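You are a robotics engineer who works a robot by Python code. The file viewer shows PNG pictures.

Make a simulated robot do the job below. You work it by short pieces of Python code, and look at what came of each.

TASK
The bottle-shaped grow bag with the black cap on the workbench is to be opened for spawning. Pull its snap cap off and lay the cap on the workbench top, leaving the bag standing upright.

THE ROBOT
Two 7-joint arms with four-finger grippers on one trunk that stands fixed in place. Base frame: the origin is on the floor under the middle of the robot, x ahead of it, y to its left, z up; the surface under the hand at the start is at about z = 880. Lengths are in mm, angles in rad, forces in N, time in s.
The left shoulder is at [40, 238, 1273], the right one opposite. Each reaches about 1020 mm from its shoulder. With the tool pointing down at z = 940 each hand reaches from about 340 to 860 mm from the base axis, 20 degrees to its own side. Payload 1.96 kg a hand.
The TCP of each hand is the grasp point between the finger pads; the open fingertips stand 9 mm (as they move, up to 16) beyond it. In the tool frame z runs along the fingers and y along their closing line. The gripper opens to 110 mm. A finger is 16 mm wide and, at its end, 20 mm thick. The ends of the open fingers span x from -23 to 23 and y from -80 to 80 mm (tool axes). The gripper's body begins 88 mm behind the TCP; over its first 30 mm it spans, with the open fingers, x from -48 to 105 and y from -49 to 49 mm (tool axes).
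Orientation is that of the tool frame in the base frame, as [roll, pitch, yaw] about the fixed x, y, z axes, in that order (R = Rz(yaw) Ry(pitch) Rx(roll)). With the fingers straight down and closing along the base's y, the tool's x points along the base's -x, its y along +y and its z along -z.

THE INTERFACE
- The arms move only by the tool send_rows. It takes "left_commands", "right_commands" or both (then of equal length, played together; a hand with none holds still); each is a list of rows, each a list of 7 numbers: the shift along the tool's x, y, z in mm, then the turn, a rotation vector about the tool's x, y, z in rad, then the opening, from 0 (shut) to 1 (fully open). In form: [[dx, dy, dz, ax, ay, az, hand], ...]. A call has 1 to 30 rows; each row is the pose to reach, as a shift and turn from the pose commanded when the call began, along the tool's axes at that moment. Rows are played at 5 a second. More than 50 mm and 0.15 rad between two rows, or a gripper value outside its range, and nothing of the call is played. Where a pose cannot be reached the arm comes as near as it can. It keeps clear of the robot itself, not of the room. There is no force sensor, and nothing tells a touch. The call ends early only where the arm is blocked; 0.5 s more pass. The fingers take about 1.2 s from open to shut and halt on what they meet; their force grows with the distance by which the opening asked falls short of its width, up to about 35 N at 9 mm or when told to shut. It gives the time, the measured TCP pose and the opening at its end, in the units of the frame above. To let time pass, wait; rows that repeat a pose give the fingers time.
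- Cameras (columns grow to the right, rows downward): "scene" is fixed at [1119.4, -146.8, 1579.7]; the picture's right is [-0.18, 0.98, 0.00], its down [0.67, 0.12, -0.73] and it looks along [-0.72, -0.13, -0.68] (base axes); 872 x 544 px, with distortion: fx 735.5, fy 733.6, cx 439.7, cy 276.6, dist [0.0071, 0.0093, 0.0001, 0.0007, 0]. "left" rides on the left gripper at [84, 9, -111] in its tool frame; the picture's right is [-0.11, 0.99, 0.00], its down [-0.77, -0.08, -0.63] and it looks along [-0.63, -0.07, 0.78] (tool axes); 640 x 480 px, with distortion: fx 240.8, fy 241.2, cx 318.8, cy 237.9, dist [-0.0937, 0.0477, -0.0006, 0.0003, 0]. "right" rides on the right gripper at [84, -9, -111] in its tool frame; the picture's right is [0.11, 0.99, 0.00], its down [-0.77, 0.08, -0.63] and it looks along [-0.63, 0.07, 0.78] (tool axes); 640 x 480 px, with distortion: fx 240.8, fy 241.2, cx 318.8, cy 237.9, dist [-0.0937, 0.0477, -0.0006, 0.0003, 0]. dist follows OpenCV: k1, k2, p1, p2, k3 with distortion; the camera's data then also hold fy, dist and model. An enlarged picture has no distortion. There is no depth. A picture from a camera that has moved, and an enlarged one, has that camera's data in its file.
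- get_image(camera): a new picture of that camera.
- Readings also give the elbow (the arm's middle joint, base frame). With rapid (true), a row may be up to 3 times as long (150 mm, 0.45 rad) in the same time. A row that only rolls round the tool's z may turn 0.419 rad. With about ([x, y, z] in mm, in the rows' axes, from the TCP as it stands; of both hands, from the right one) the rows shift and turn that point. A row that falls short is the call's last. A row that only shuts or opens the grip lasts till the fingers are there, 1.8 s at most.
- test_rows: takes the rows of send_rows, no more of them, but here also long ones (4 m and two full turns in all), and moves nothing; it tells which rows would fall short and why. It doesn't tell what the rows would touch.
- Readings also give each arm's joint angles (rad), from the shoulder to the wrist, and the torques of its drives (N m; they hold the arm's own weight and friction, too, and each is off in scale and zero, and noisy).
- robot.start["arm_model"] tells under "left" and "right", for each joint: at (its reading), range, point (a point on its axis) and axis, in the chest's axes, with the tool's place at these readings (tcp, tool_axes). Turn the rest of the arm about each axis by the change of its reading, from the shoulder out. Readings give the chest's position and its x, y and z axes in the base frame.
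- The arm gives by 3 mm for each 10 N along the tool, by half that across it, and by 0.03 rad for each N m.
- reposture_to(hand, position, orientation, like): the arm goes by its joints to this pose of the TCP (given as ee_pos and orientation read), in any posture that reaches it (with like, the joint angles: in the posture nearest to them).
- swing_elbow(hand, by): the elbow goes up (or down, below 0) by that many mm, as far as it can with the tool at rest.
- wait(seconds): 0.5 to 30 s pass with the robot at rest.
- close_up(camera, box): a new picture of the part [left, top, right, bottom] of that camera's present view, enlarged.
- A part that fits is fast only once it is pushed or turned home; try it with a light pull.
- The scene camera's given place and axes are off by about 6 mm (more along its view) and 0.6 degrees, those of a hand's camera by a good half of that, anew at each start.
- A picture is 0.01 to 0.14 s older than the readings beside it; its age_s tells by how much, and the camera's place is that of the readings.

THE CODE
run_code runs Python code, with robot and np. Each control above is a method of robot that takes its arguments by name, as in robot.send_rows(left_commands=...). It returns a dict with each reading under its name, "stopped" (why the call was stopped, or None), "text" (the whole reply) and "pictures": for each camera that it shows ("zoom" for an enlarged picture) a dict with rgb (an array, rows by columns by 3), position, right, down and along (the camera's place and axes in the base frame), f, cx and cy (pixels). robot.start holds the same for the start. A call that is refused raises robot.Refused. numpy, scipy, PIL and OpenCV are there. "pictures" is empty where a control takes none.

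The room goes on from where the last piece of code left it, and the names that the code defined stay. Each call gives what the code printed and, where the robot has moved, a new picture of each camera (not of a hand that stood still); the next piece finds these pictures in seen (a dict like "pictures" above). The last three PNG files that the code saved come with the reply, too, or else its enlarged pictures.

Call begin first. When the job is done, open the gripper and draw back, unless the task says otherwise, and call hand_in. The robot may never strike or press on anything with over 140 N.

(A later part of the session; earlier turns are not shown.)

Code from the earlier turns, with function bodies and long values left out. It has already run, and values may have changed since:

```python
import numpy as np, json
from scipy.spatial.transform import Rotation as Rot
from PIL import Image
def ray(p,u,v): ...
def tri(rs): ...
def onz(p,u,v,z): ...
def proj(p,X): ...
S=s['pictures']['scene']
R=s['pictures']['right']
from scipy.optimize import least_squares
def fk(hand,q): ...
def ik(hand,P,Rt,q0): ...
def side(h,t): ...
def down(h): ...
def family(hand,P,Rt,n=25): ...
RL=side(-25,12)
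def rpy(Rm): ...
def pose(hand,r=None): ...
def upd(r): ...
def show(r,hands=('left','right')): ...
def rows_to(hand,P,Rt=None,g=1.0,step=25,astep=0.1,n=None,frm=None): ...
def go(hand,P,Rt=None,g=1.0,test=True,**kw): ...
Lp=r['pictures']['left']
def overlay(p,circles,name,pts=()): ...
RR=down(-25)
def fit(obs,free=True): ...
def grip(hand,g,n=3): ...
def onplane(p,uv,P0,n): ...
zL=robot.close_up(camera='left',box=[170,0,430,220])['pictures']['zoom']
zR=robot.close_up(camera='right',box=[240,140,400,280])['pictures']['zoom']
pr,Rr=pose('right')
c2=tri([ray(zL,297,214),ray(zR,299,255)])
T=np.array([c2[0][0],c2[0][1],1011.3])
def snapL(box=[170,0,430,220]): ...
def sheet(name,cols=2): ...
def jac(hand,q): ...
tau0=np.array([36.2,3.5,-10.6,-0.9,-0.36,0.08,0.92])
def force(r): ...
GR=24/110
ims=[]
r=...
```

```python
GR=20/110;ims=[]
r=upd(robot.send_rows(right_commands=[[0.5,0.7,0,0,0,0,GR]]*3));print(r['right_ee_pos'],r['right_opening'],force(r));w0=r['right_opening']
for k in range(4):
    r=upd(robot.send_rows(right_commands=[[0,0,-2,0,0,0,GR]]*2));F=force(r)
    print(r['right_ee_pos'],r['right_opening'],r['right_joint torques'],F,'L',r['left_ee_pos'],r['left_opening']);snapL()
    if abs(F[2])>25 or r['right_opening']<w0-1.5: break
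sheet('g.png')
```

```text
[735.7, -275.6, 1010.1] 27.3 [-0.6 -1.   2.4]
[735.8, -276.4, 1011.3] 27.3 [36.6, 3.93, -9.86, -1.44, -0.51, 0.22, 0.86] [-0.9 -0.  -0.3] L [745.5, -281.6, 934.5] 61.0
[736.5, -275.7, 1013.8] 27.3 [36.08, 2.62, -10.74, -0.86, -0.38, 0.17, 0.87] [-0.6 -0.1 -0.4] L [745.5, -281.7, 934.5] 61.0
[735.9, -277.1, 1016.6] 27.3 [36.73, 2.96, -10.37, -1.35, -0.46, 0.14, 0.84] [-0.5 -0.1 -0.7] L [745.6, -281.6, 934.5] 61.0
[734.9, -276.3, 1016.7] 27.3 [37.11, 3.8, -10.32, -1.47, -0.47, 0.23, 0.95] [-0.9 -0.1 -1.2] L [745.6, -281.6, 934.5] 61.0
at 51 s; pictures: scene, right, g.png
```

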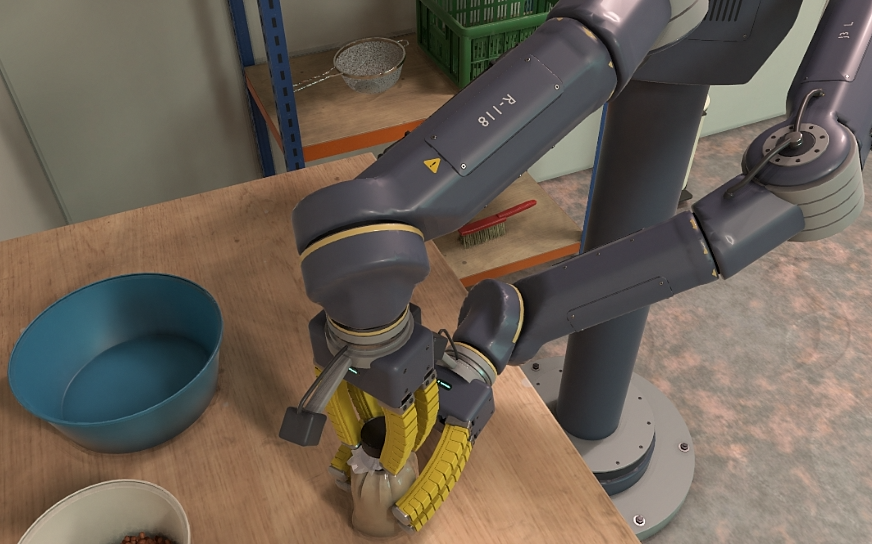

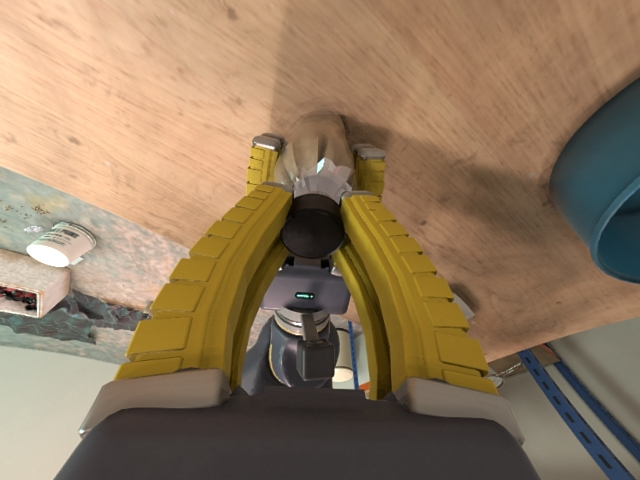

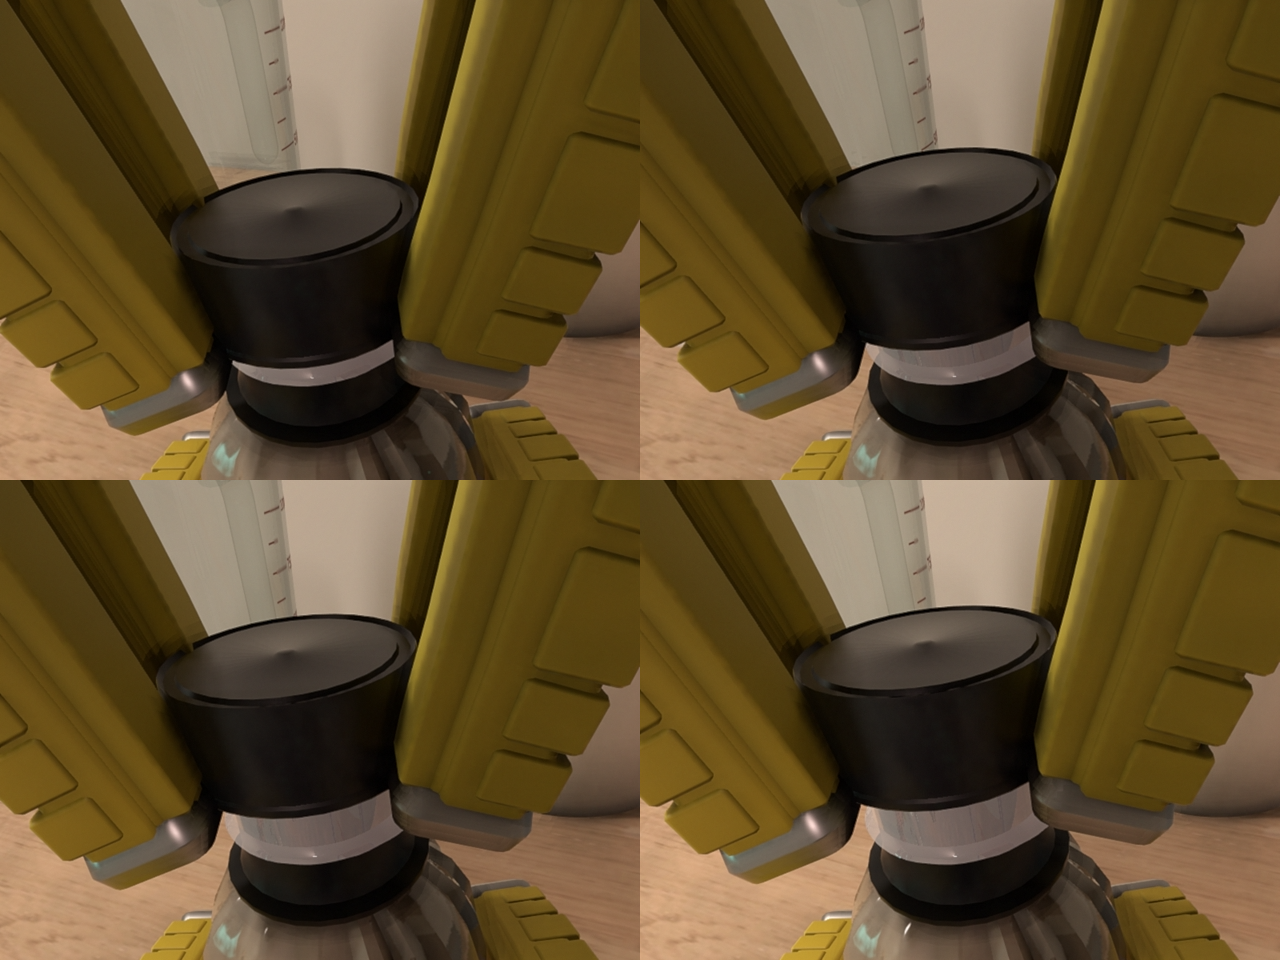

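```python
ims=[]
for k in range(6):
    r=upd(robot.send_rows(right_commands=[[0,0,-2,0,0,0,GR]]*2));F=force(r)
    print(r['right_ee_pos'],r['right_opening'],r['right_joint torques'],F,'L',r['left_ee_pos'],r['left_opening']);snapL()
    if abs(F[2])>6 or r['right_opening']<w0-0.8: break
sheet('g.png')
```

```text
[737.0, -275.4, 1019.0] 27.3 [36.58, 3.25, -10.73, -1.36, -0.47, 0.22, 0.87] [-0.9  0.  -1.1] L [745.6, -281.6, 934.5] 61.0
[735.6, -276.3, 1021.5] 27.3 [37.06, 2.78, -10.41, -0.71, -0.43, 0.27, 0.88] [-1.4 -0.1 -1.2] L [745.6, -281.7, 934.6] 61.0
[737.7, -275.6, 1024.3] 27.3 [35.98, 3.05, -10.54, -1.49, -0.49, 0.23, 0.93] [-0.9 -0.1 -0.5] L [745.5, -281.6, 934.5] 61.0
[735.8, -276.0, 1027.5] 27.3 [36.28, 3.0, -10.65, -1.41, -0.44, 0.18, 0.87] [-0.6 -0.1 -0.7] L [745.5, -281.6, 934.5] 61.0
[735.5, -277.1, 1028.8] 27.3 [36.2, 2.86, -10.45, -1.46, -0.44, 0.2, 0.89] [-0.7 -0.2 -0.5] L [745.5, -281.6, 934.5] 61.0
[736.5, -274.9, 1031.4] 27.3 [36.74, 4.19, -9.92, -1.13, -0.45, 0.2, 0.82] [-0.8  0.  -0.2] L [745.5, -281.6, 934.5] 61.0
at 54 s; pictures: scene, right, g.png
```

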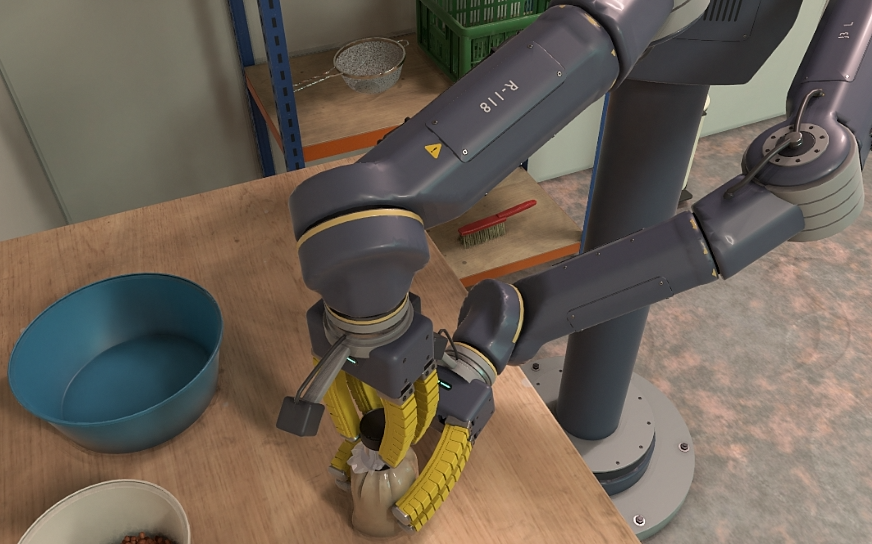

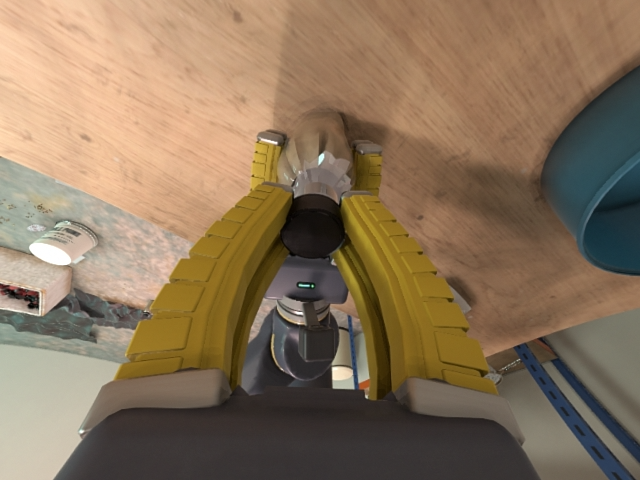

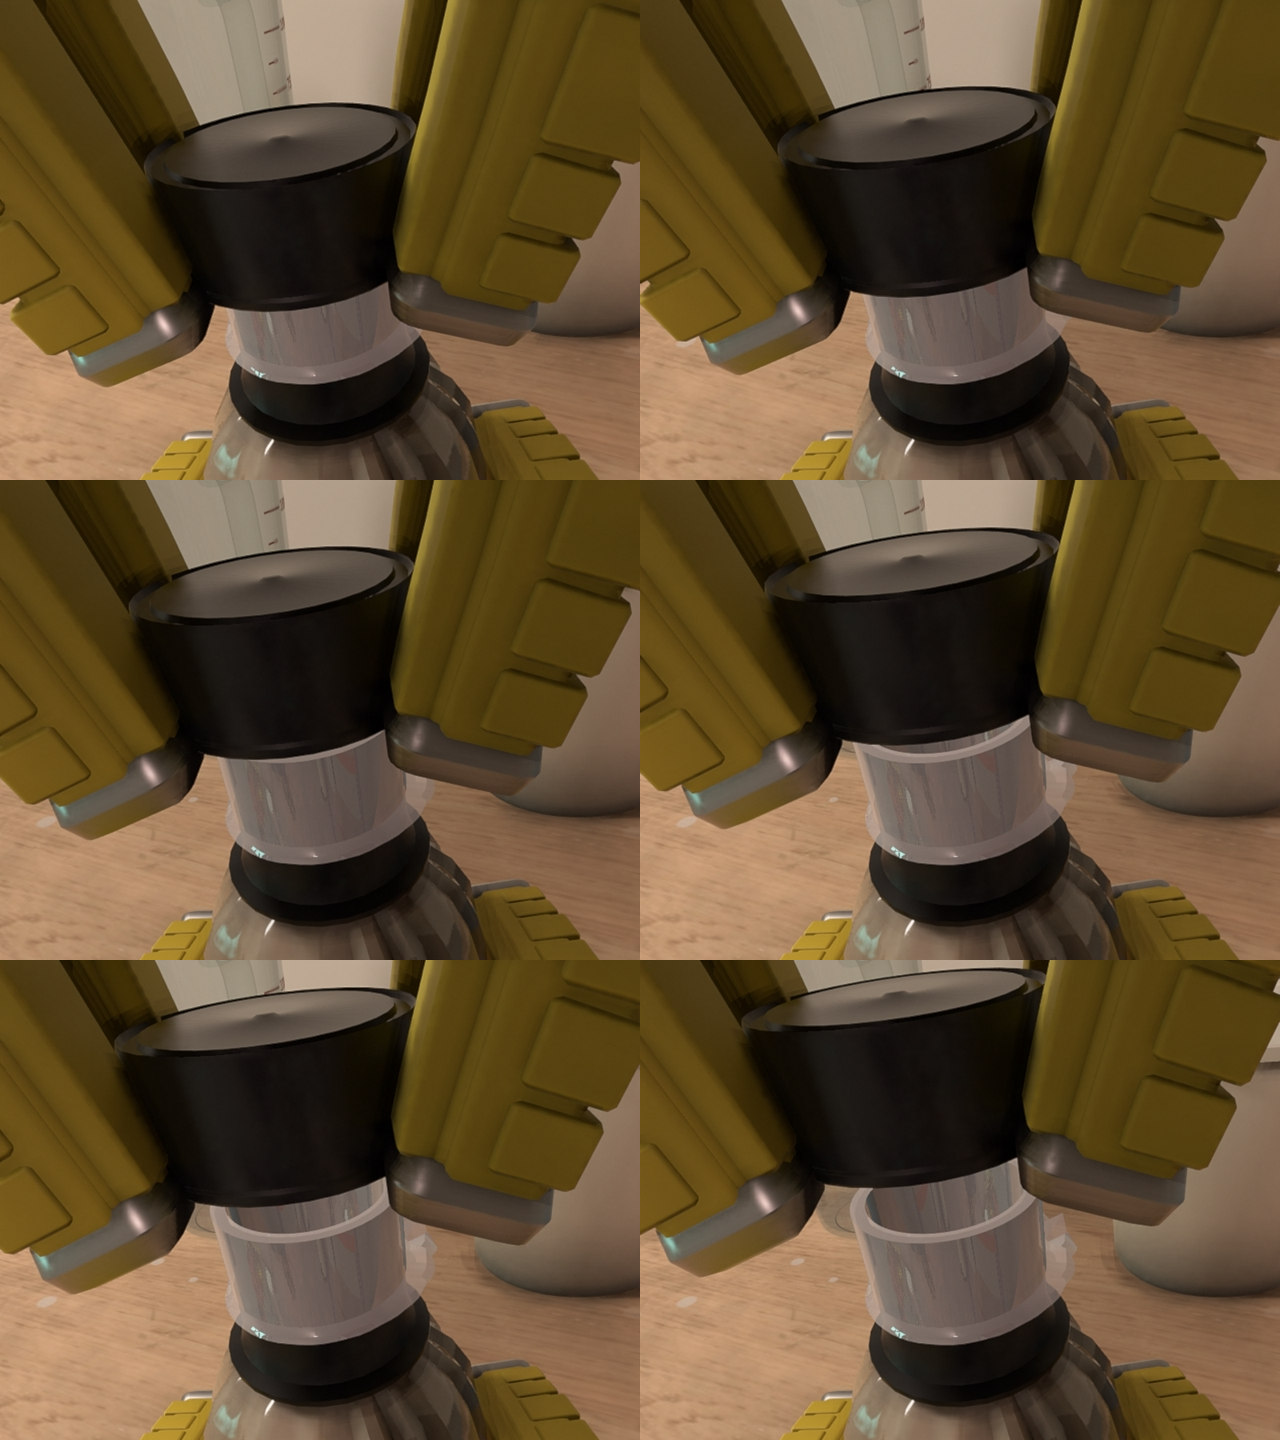

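```python
r=upd(robot.send_rows(right_commands=[[0,0,-d,0,0,0,GR] for d in (4,10,17,25)]));show(r,('right',))
def fitcirc(obs,x0):
    def f(x):
        return [np.linalg.norm((onz(p,*uv,x[2])-x[:3]))-x[3] for p,pts in obs for uv in pts]
    o=least_squares(f,x0);return o.x.round(),np.abs(o.fun).max().round(1)
print('bowl',fitcirc([(S,[(9,370),(60,297),(150,273),(215,297),(223,330),(190,388),(90,424),(30,411)]),(R,[(245,208),(270,167),(310,155),(355,176),(370,212),(345,250),(305,263),(262,245)])],[660,-620,960,110]))
print('tub',fitcirc([(S,[(20,540),(60,502),(120,480),(170,492),(190,530)]),(zL,[]),(Lp if 'Lp' in globals() else S,[]),(R,[(355,297),(365,283),(385,276),(362,310),(385,316)])],[860,-510,980,70]))
for uv in [(373,349),(328,262),(385,300),(335,310)]: print('scoop',onz(S,*uv,900))
for X in [(670,-395,880),(690,-390,880),(650,-400,880)]: print(X,proj(S,X))
```

```text
t 55.0 stopped None
right [735.7, -275.8, 1055.4] [-3.136, 0.005, -0.434] open 27.3 
  q [1.803, -0.393, 2.037, 1.147, 0.742, 1.595, -0.698] 
  tau [35.87, 3.2, -10.82, -1.75, -0.54, 0.24, 0.93] elbow [451.7, -96.2, 1354.9]
bowl (array([ 636., -608.,  963.,  115.]), np.float64(6.8))
tub (array([ 890., -482.,  984.,   80.]), np.float64(4.4))
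scoop [ 541.97  -336.958  900.   ]
scoop [ 396.796 -438.322  900.   ]
scoop [ 455.7  -342.68  900.  ]
scoop [ 485.48  -402.061  900.   ]
(670, -395, 880) [[296.33  437.258]]
(690, -390, 880) [[294.825 452.792]]
(650, -400, 880) [[297.78  422.281]]
at 55 s; pictures: scene, right
```

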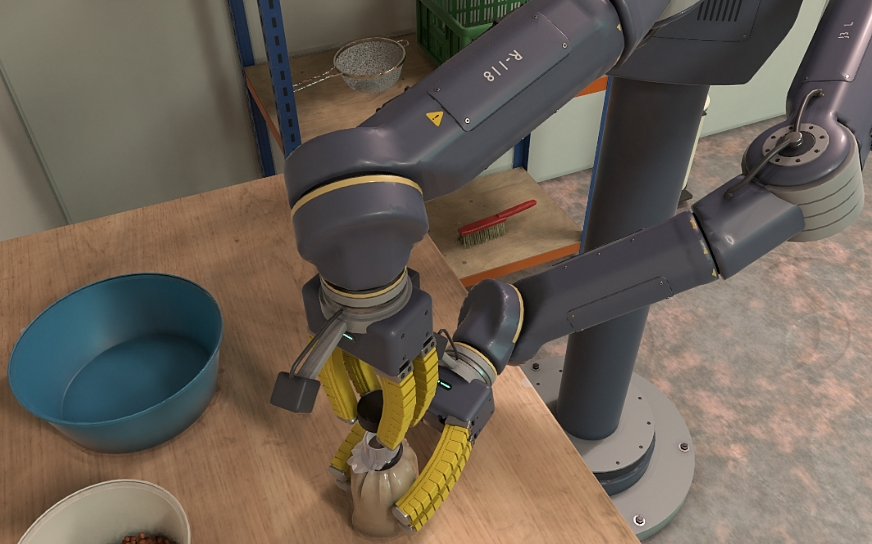

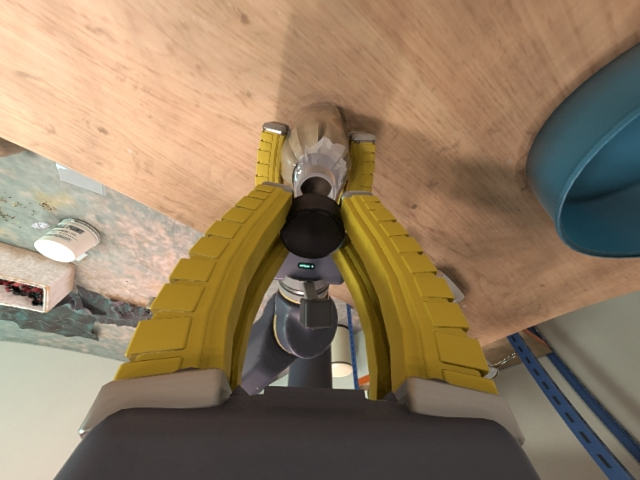

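```python
r=go('right',[665,-400,1055],RR,g=GR,step=15)
for w in (66,73,82,95,110):
    r=grip('left',w/110,2)
zS=robot.close_up(camera='scene',box=[300,380,480,544])['pictures']['zoom']
```

```text
t 57.4 stopped None
right [666.6, -401.3, 1056.0] [3.141, 0.001, -0.436] open 27.3 
  q [1.866, -0.279, 2.063, 1.398, 0.777, 1.47, -0.974] 
  tau [33.6, 1.58, -11.2, -2.08, -0.51, 0.18, 0.98] elbow [459.3, -145.5, 1386.2]
left asked 66.0 reads 67.3 [745.9, -280.5, 933.6] None
left asked 73.0 reads 73.6 [745.9, -280.6, 933.6] None
left asked 82.0 reads 82.2 [745.9, -280.5, 933.6] None
left asked 95.0 reads 95.6 [746.0, -280.5, 933.6] None
left asked 110.0 reads 109.7 [745.5, -280.6, 933.6] None
at 62 s; pictures: scene, right, left, 116_zoom.png
```

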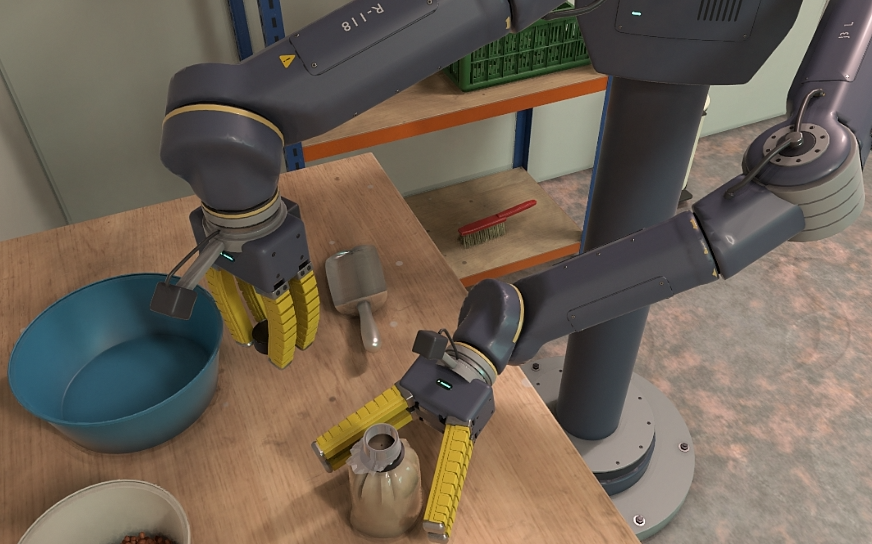

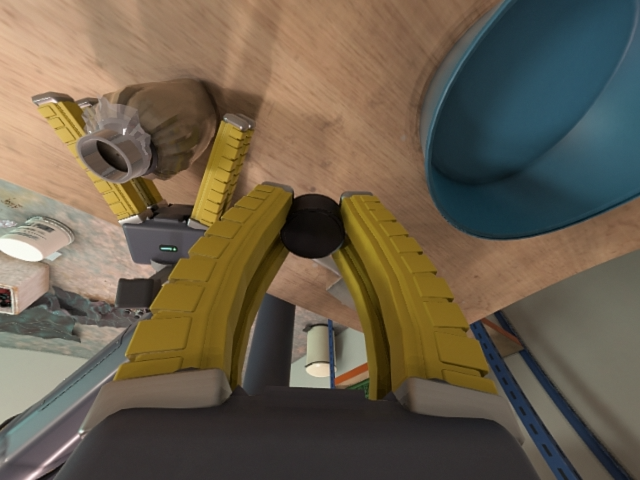

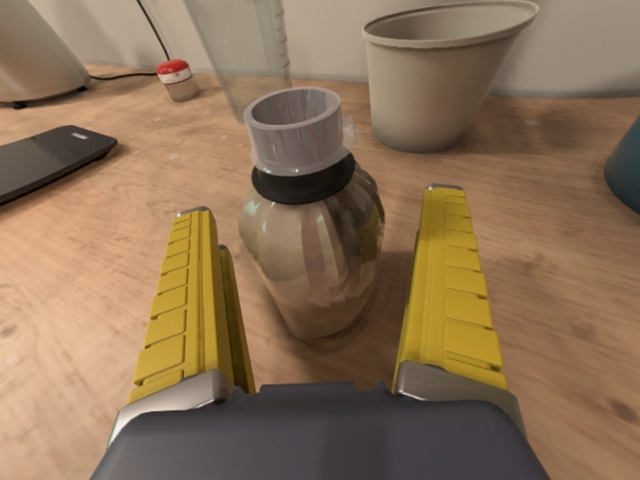

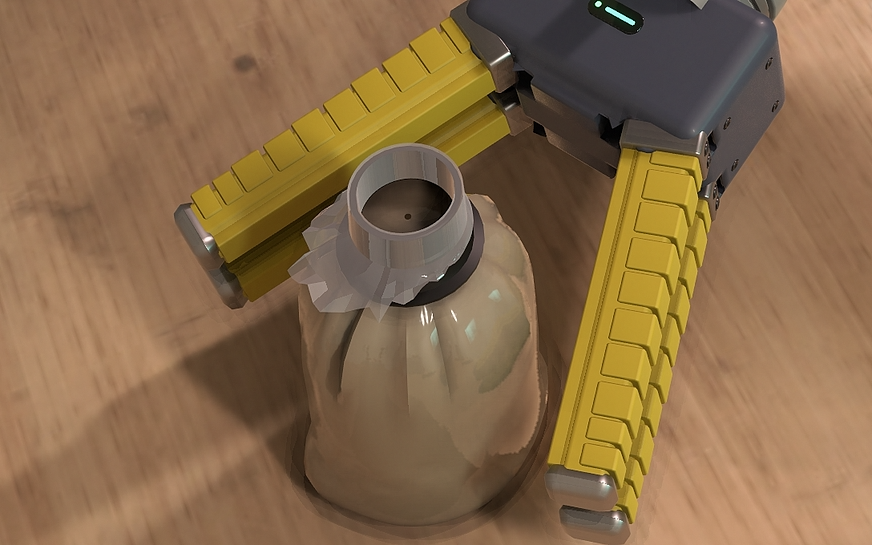

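```python
pl,Rl=pose('left')
r=go('left',pl-RL[:,2]*170,RL,step=17)
r=go('right',[665,-400,922],RR,g=GR,step=14)
taus=[r['right_joint torques']]
Lp=robot.get_image(camera='left')['pictures']['left']
u,v=proj(Lp,[665,-400,890])[0];print(u,v)
zS=robot.close_up(camera='scene',box=[220,370,370,480])['pictures']['zoom']
```

```text
t 64.7 stopped None
left [594.4, -209.8, 968.8] [-3.135, -1.357, -0.443] open 109.7 
  q [1.253, -0.003, -1.932, 1.747, 0.274, -1.649, -0.829] 
  tau [20.49, -4.81, 11.51, 3.73, -1.04, -0.54, 0.16] elbow [456.6, 205.9, 1124.6]
t 67.0 stopped None
right [665.0, -399.3, 922.7] [3.139, 0.001, -0.436] open 27.3 
  q [1.669, -0.258, 2.1, 1.353, 0.981, 1.304, -0.942] 
  tau [35.09, 3.03, -10.27, -0.16, -0.27, 0.06, 0.83] elbow [476.0, -152.1, 1298.5]
440.61987610197707 172.49053019146123
at 67 s; pictures: scene, right, left, 121_zoom.png
```

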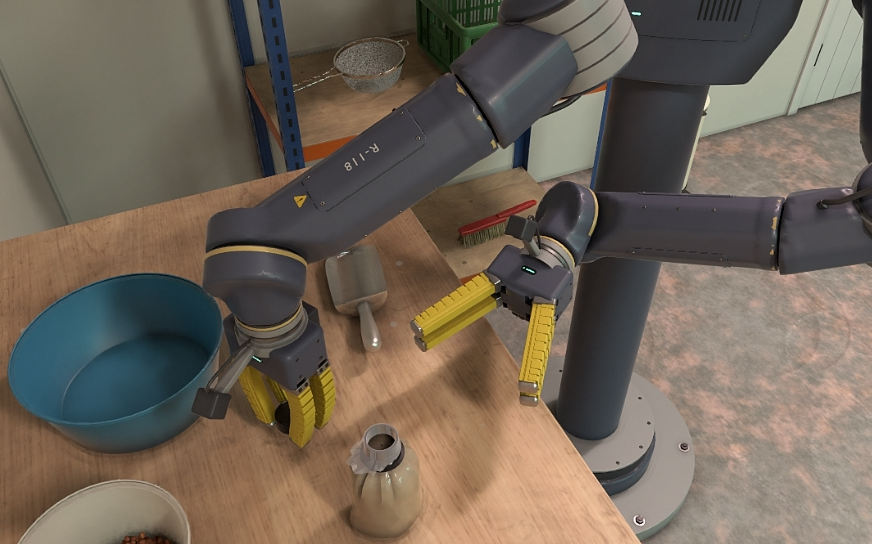

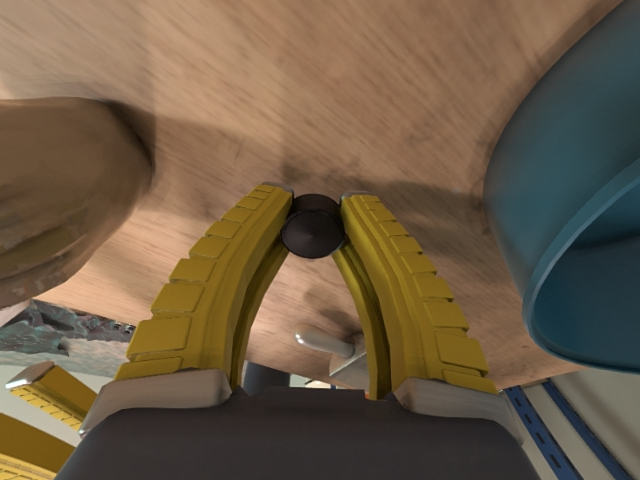

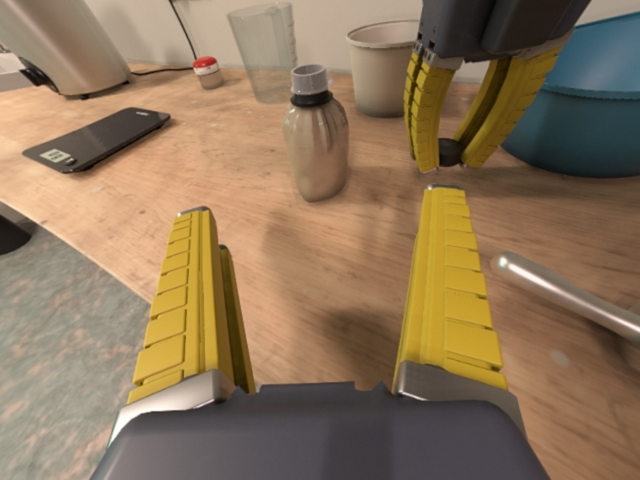

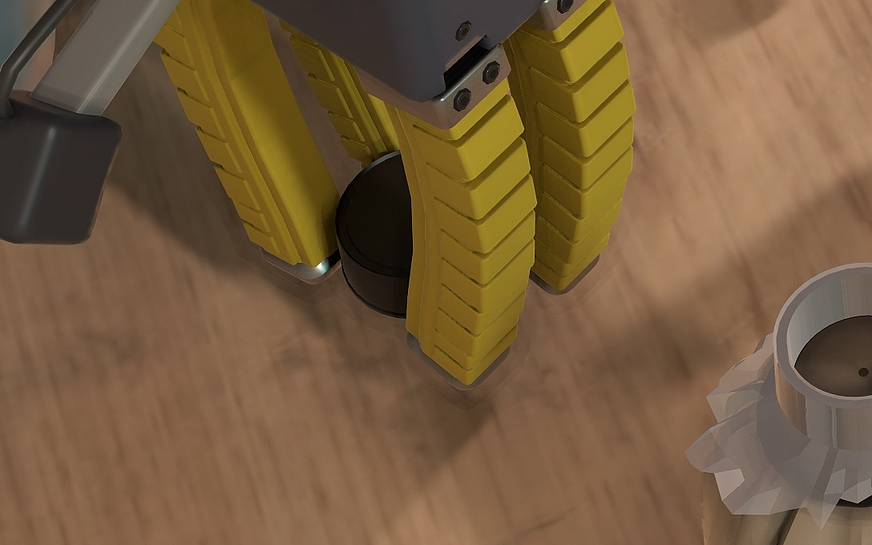

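```python
r=upd(robot.send_rows(right_commands=[[0,0,d,0,0,0,GR] for d in (4,8,12)]))
taus=[r['right_joint torques']]
for k in range(2):
    r=upd(robot.send_rows(right_commands=[[0,0,1.5,0,0,0,GR]]*2));taus.append(r['right_joint torques']);print(r['right_ee_pos'],r['right_joint torques'])
tau0=np.mean(taus,0)
for k in range(14):
    r=upd(robot.send_rows(right_commands=[[0,0,1.5,0,0,0,GR]]*2));F=force(r)
    print(r['right_ee_pos'],r['right_opening'],r['right_joint torques'],F)
    if F[2]>2.5 or r['stopped']: break
zS=robot.close_up(camera='scene',box=[240,390,350,475])['pictures']['zoom']
zL=robot.close_up(camera='left',box=[395,130,495,200])['pictures']['zoom']
```

```text
[664.8, -398.9, 909.2] [34.96, 3.27, -10.59, -0.04, -0.4, 0.13, 0.94]
[664.5, -399.8, 908.1] [34.96, 2.86, -10.66, -0.19, -0.3, 0.09, 0.86]
[665.9, -400.4, 906.6] 27.3 [34.91, 3.17, -10.44, -0.65, -0.27, 0.04, 0.81] [ 0.9 -0.1  1. ]
[664.0, -400.0, 905.5] 27.3 [34.88, 3.59, -10.86, -0.26, -0.29, 0.02, 0.95] [0.8 0.3 0.6]
[665.6, -399.9, 905.1] 27.3 [34.69, 2.94, -10.75, -0.42, -0.35, 0.04, 0.96] [0.5 0.2 0.6]
[665.1, -401.0, 902.1] 27.3 [34.23, 3.09, -10.64, -0.79, -0.33, 0.07, 0.93] [ 0.7 -0.   1.2]
[663.9, -399.8, 901.6] 27.3 [35.22, 2.69, -10.75, -0.13, -0.3, 0.06, 0.85] [0.4 0.  0.1]
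[665.3, -400.4, 899.1] 27.3 [33.98, 2.64, -10.82, -0.48, -0.27, 0.03, 0.9] [0.9 0.  1.4]
[665.2, -399.7, 896.9] 27.3 [34.41, 3.1, -10.88, -0.34, -0.24, 0.03, 0.92] [0.9 0.1 1.1]
[664.7, -398.8, 896.1] 27.3 [34.02, 3.06, -10.67, -0.33, -0.35, 0.02, 0.9] [0.6 0.3 1.5]
[665.5, -400.3, 895.4] 27.3 [33.97, 2.51, -10.14, -0.23, -0.28, 0.05, 0.87] [ 0.6 -0.1  2.2]
[665.5, -400.3, 895.1] 27.3 [33.0, 2.59, -9.36, 0.11, -0.24, -0.06, 0.89] [1.  0.  4.5]
at 74 s; pictures: scene, right, 136_zoom.png, 137_zoom.png
```

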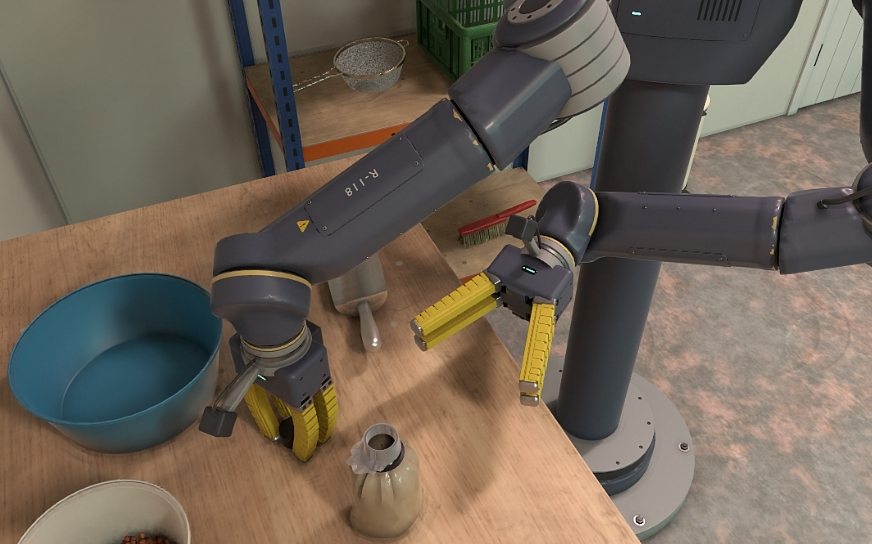

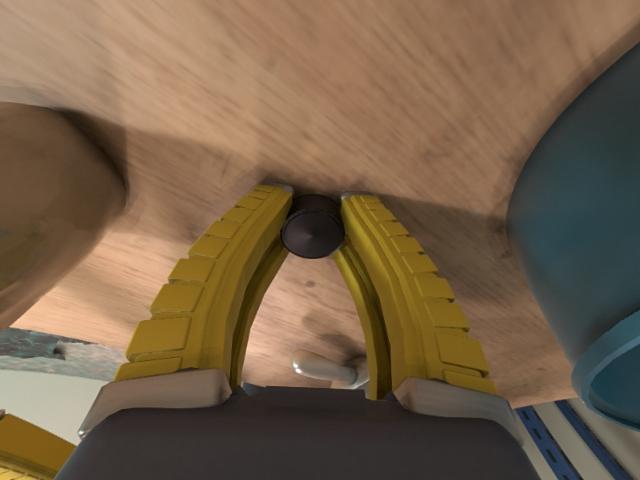

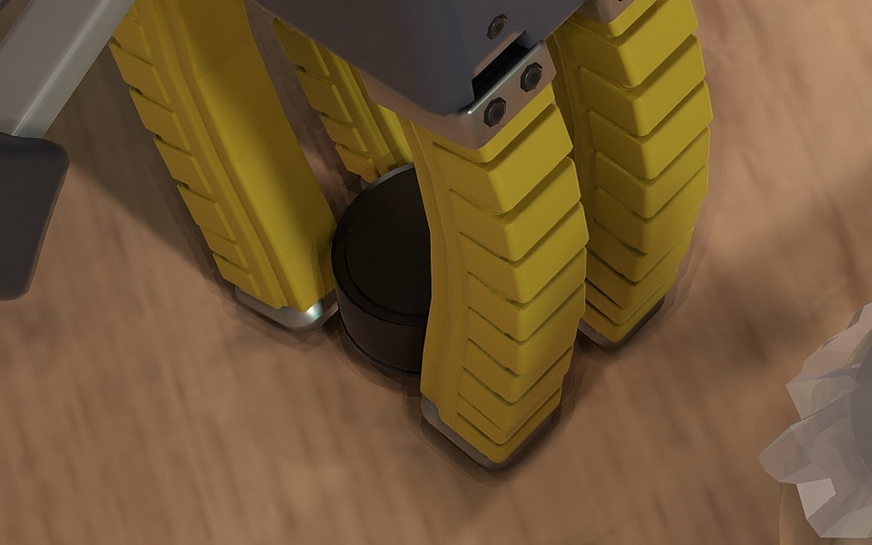

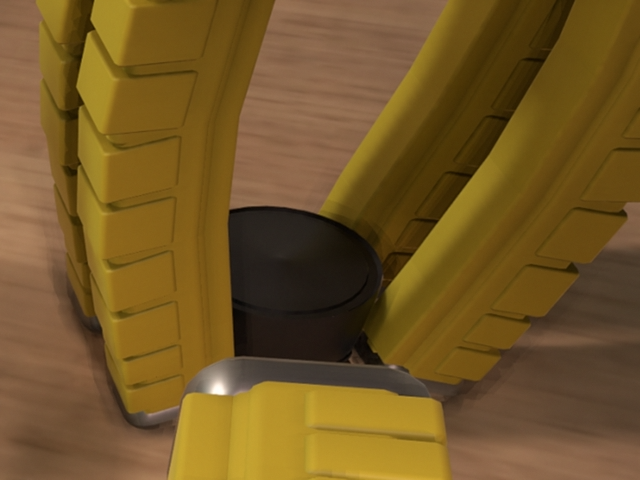

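```python
r=upd(robot.send_rows(right_commands=[[0,0,-1.5,0,0,0,GR]]*2))
for w in (28,33,40,54):
    r=grip('right',w/110,2)
zR=robot.close_up(camera='right',box=[240,150,400,290])['pictures']['zoom']
r=upd(robot.send_rows(right_commands=[[0,0,-d,0,0,0,54/110] for d in (5,12,22,35,55,80,110,140,170,200)]));show(r,('right',))
```

```text
right asked 28.0 reads 29.4 [665.4, -400.1, 894.9] None
right asked 33.0 reads 34.0 [665.3, -400.3, 895.2] None
right asked 40.0 reads 41.5 [665.4, -400.3, 895.5] None
right asked 54.0 reads 54.8 [665.4, -400.4, 895.9] None
t 80.4 stopped None
right [664.9, -397.7, 1094.1] [3.139, -0.003, -0.434] open 54.8 
  q [1.925, -0.286, 2.056, 1.4, 0.712, 1.517, -0.976] 
  tau [33.59, 2.49, -10.75, -1.87, -0.43, 0.16, 0.95] elbow [450.0, -143.8, 1409.1]
at 80 s; pictures: scene, right, 144_zoom.png
```

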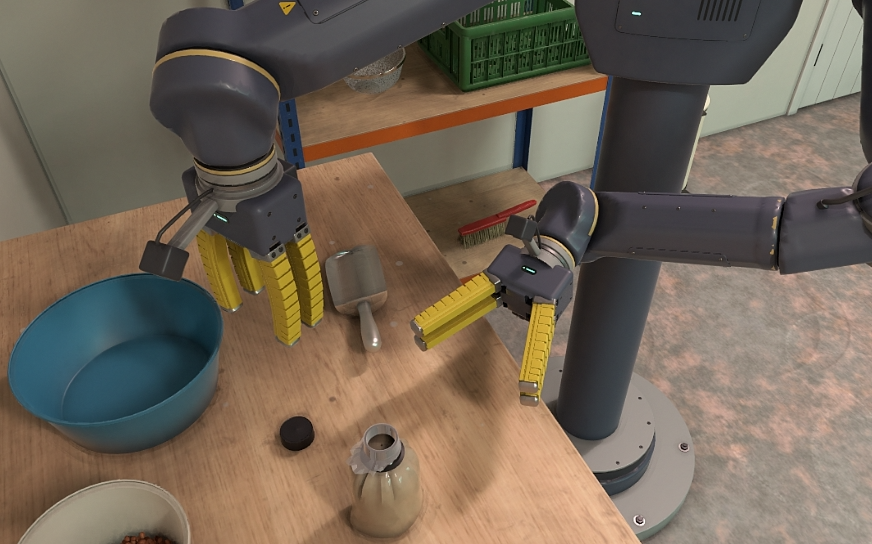

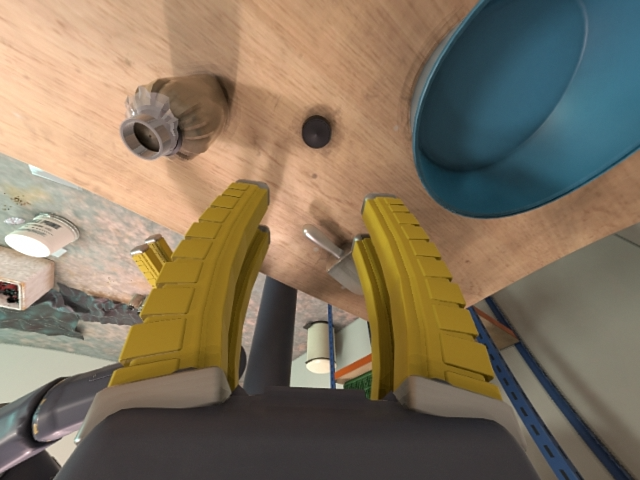

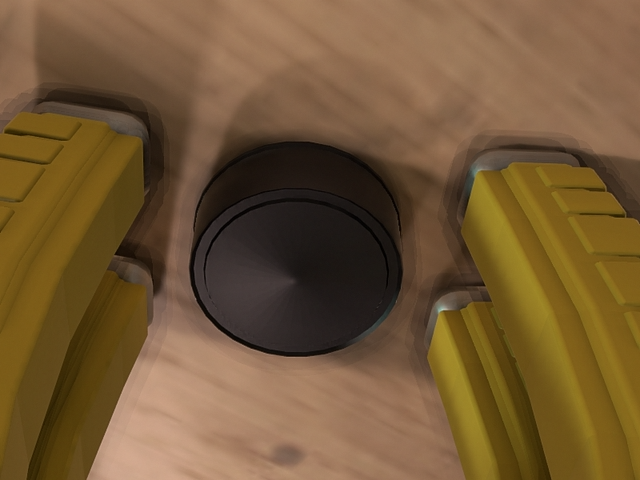

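```python
r=go('right',[620,-440,1170],RR,g=1.0,step=20)
pl,Rl=pose('left')
r=go('left',pl+[-30,40,110],RL,g=1.0,step=20)
r=upd(robot.wait(seconds=2));show(r)
zS=robot.close_up(camera='scene',box=[250,395,470,544])['pictures']['zoom']
zL=robot.close_up(camera='left',box=[280,130,480,280])['pictures']['zoom']
S2=robot.get_image(camera='scene')['pictures']['scene']
print('mouth',onz(S2,381,436,1009),'was',onz(S,377,436,1011.5),'cap',onz(S2,296,430,895))
```

```text
t 81.8 stopped None
right [619.8, -442.0, 1168.9] [-3.139, -0.004, -0.437] open 109.9 
  q [2.063, -0.246, 2.023, 1.492, 0.592, 1.573, -1.098] 
  tau [31.7, 0.91, -10.95, -2.83, -0.52, 0.12, 0.95] elbow [431.5, -159.7, 1466.0]
t 83.5 stopped None
left [564.0, -170.2, 1080.6] [-3.133, -1.358, -0.445] open 109.7 
  q [1.353, 0.096, -1.775, 2.051, 0.504, -1.862, -0.892] 
  tau [20.29, -2.76, 12.0, 2.44, -1.04, -0.59, 0.12] elbow [471.9, 248.4, 1169.5]
t 85.5 stopped None
left [563.9, -170.6, 1080.1] [-3.136, -1.359, -0.442] open 109.7 
  q [1.351, 0.094, -1.775, 2.049, 0.501, -1.862, -0.89] 
  tau [20.95, -2.55, 11.76, 3.28, -1.0, -0.54, 0.11] elbow [469.2, 247.8, 1167.8]
right [618.5, -442.4, 1170.8] [-3.141, -0.004, -0.437] open 109.9 
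  q [2.063, -0.244, 2.023, 1.491, 0.59, 1.574, -1.098] 
  tau [31.61, 1.69, -11.09, -3.05, -0.38, 0.09, 0.97] elbow [431.5, -159.7, 1466.0]
mouth [ 737.35  -272.676 1009.   ] was [ 739.694 -275.746 1011.5  ] cap [ 670.5  -393.13  895.  ]
at 86 s; pictures: scene, right, left, 150_zoom.png, 151_zoom.png
```

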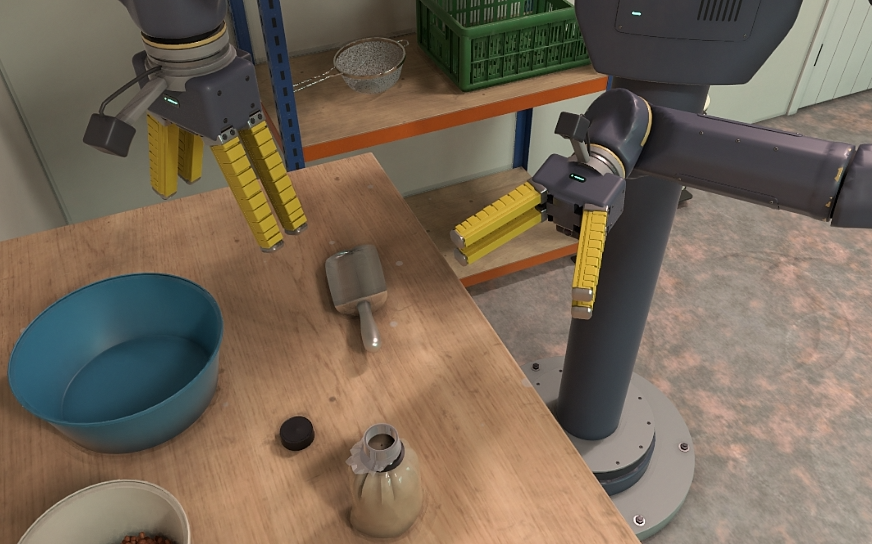

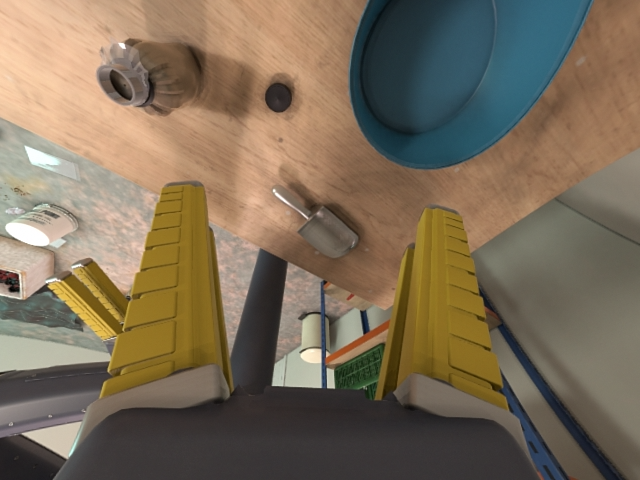

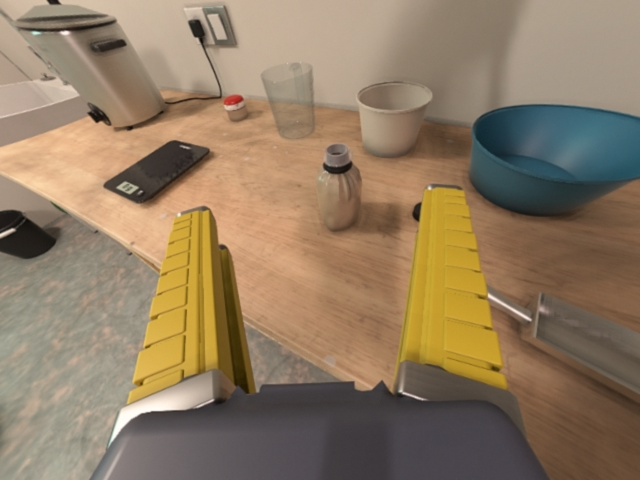

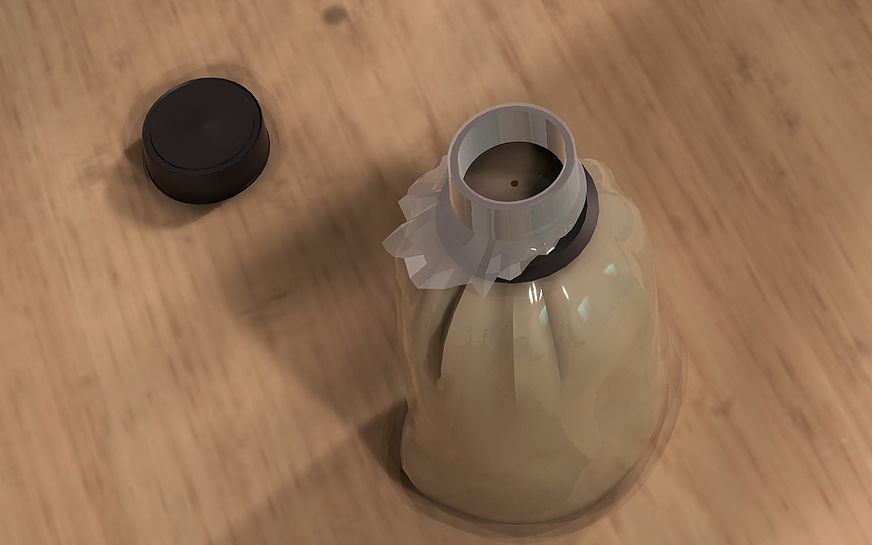

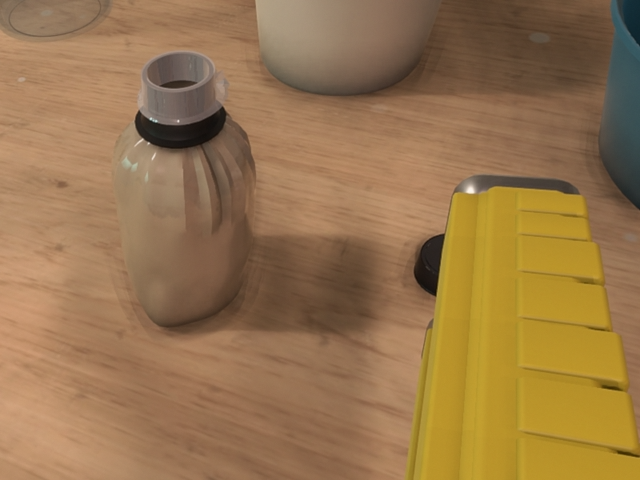

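Request:
hand_in()

```text
Handed in.
```

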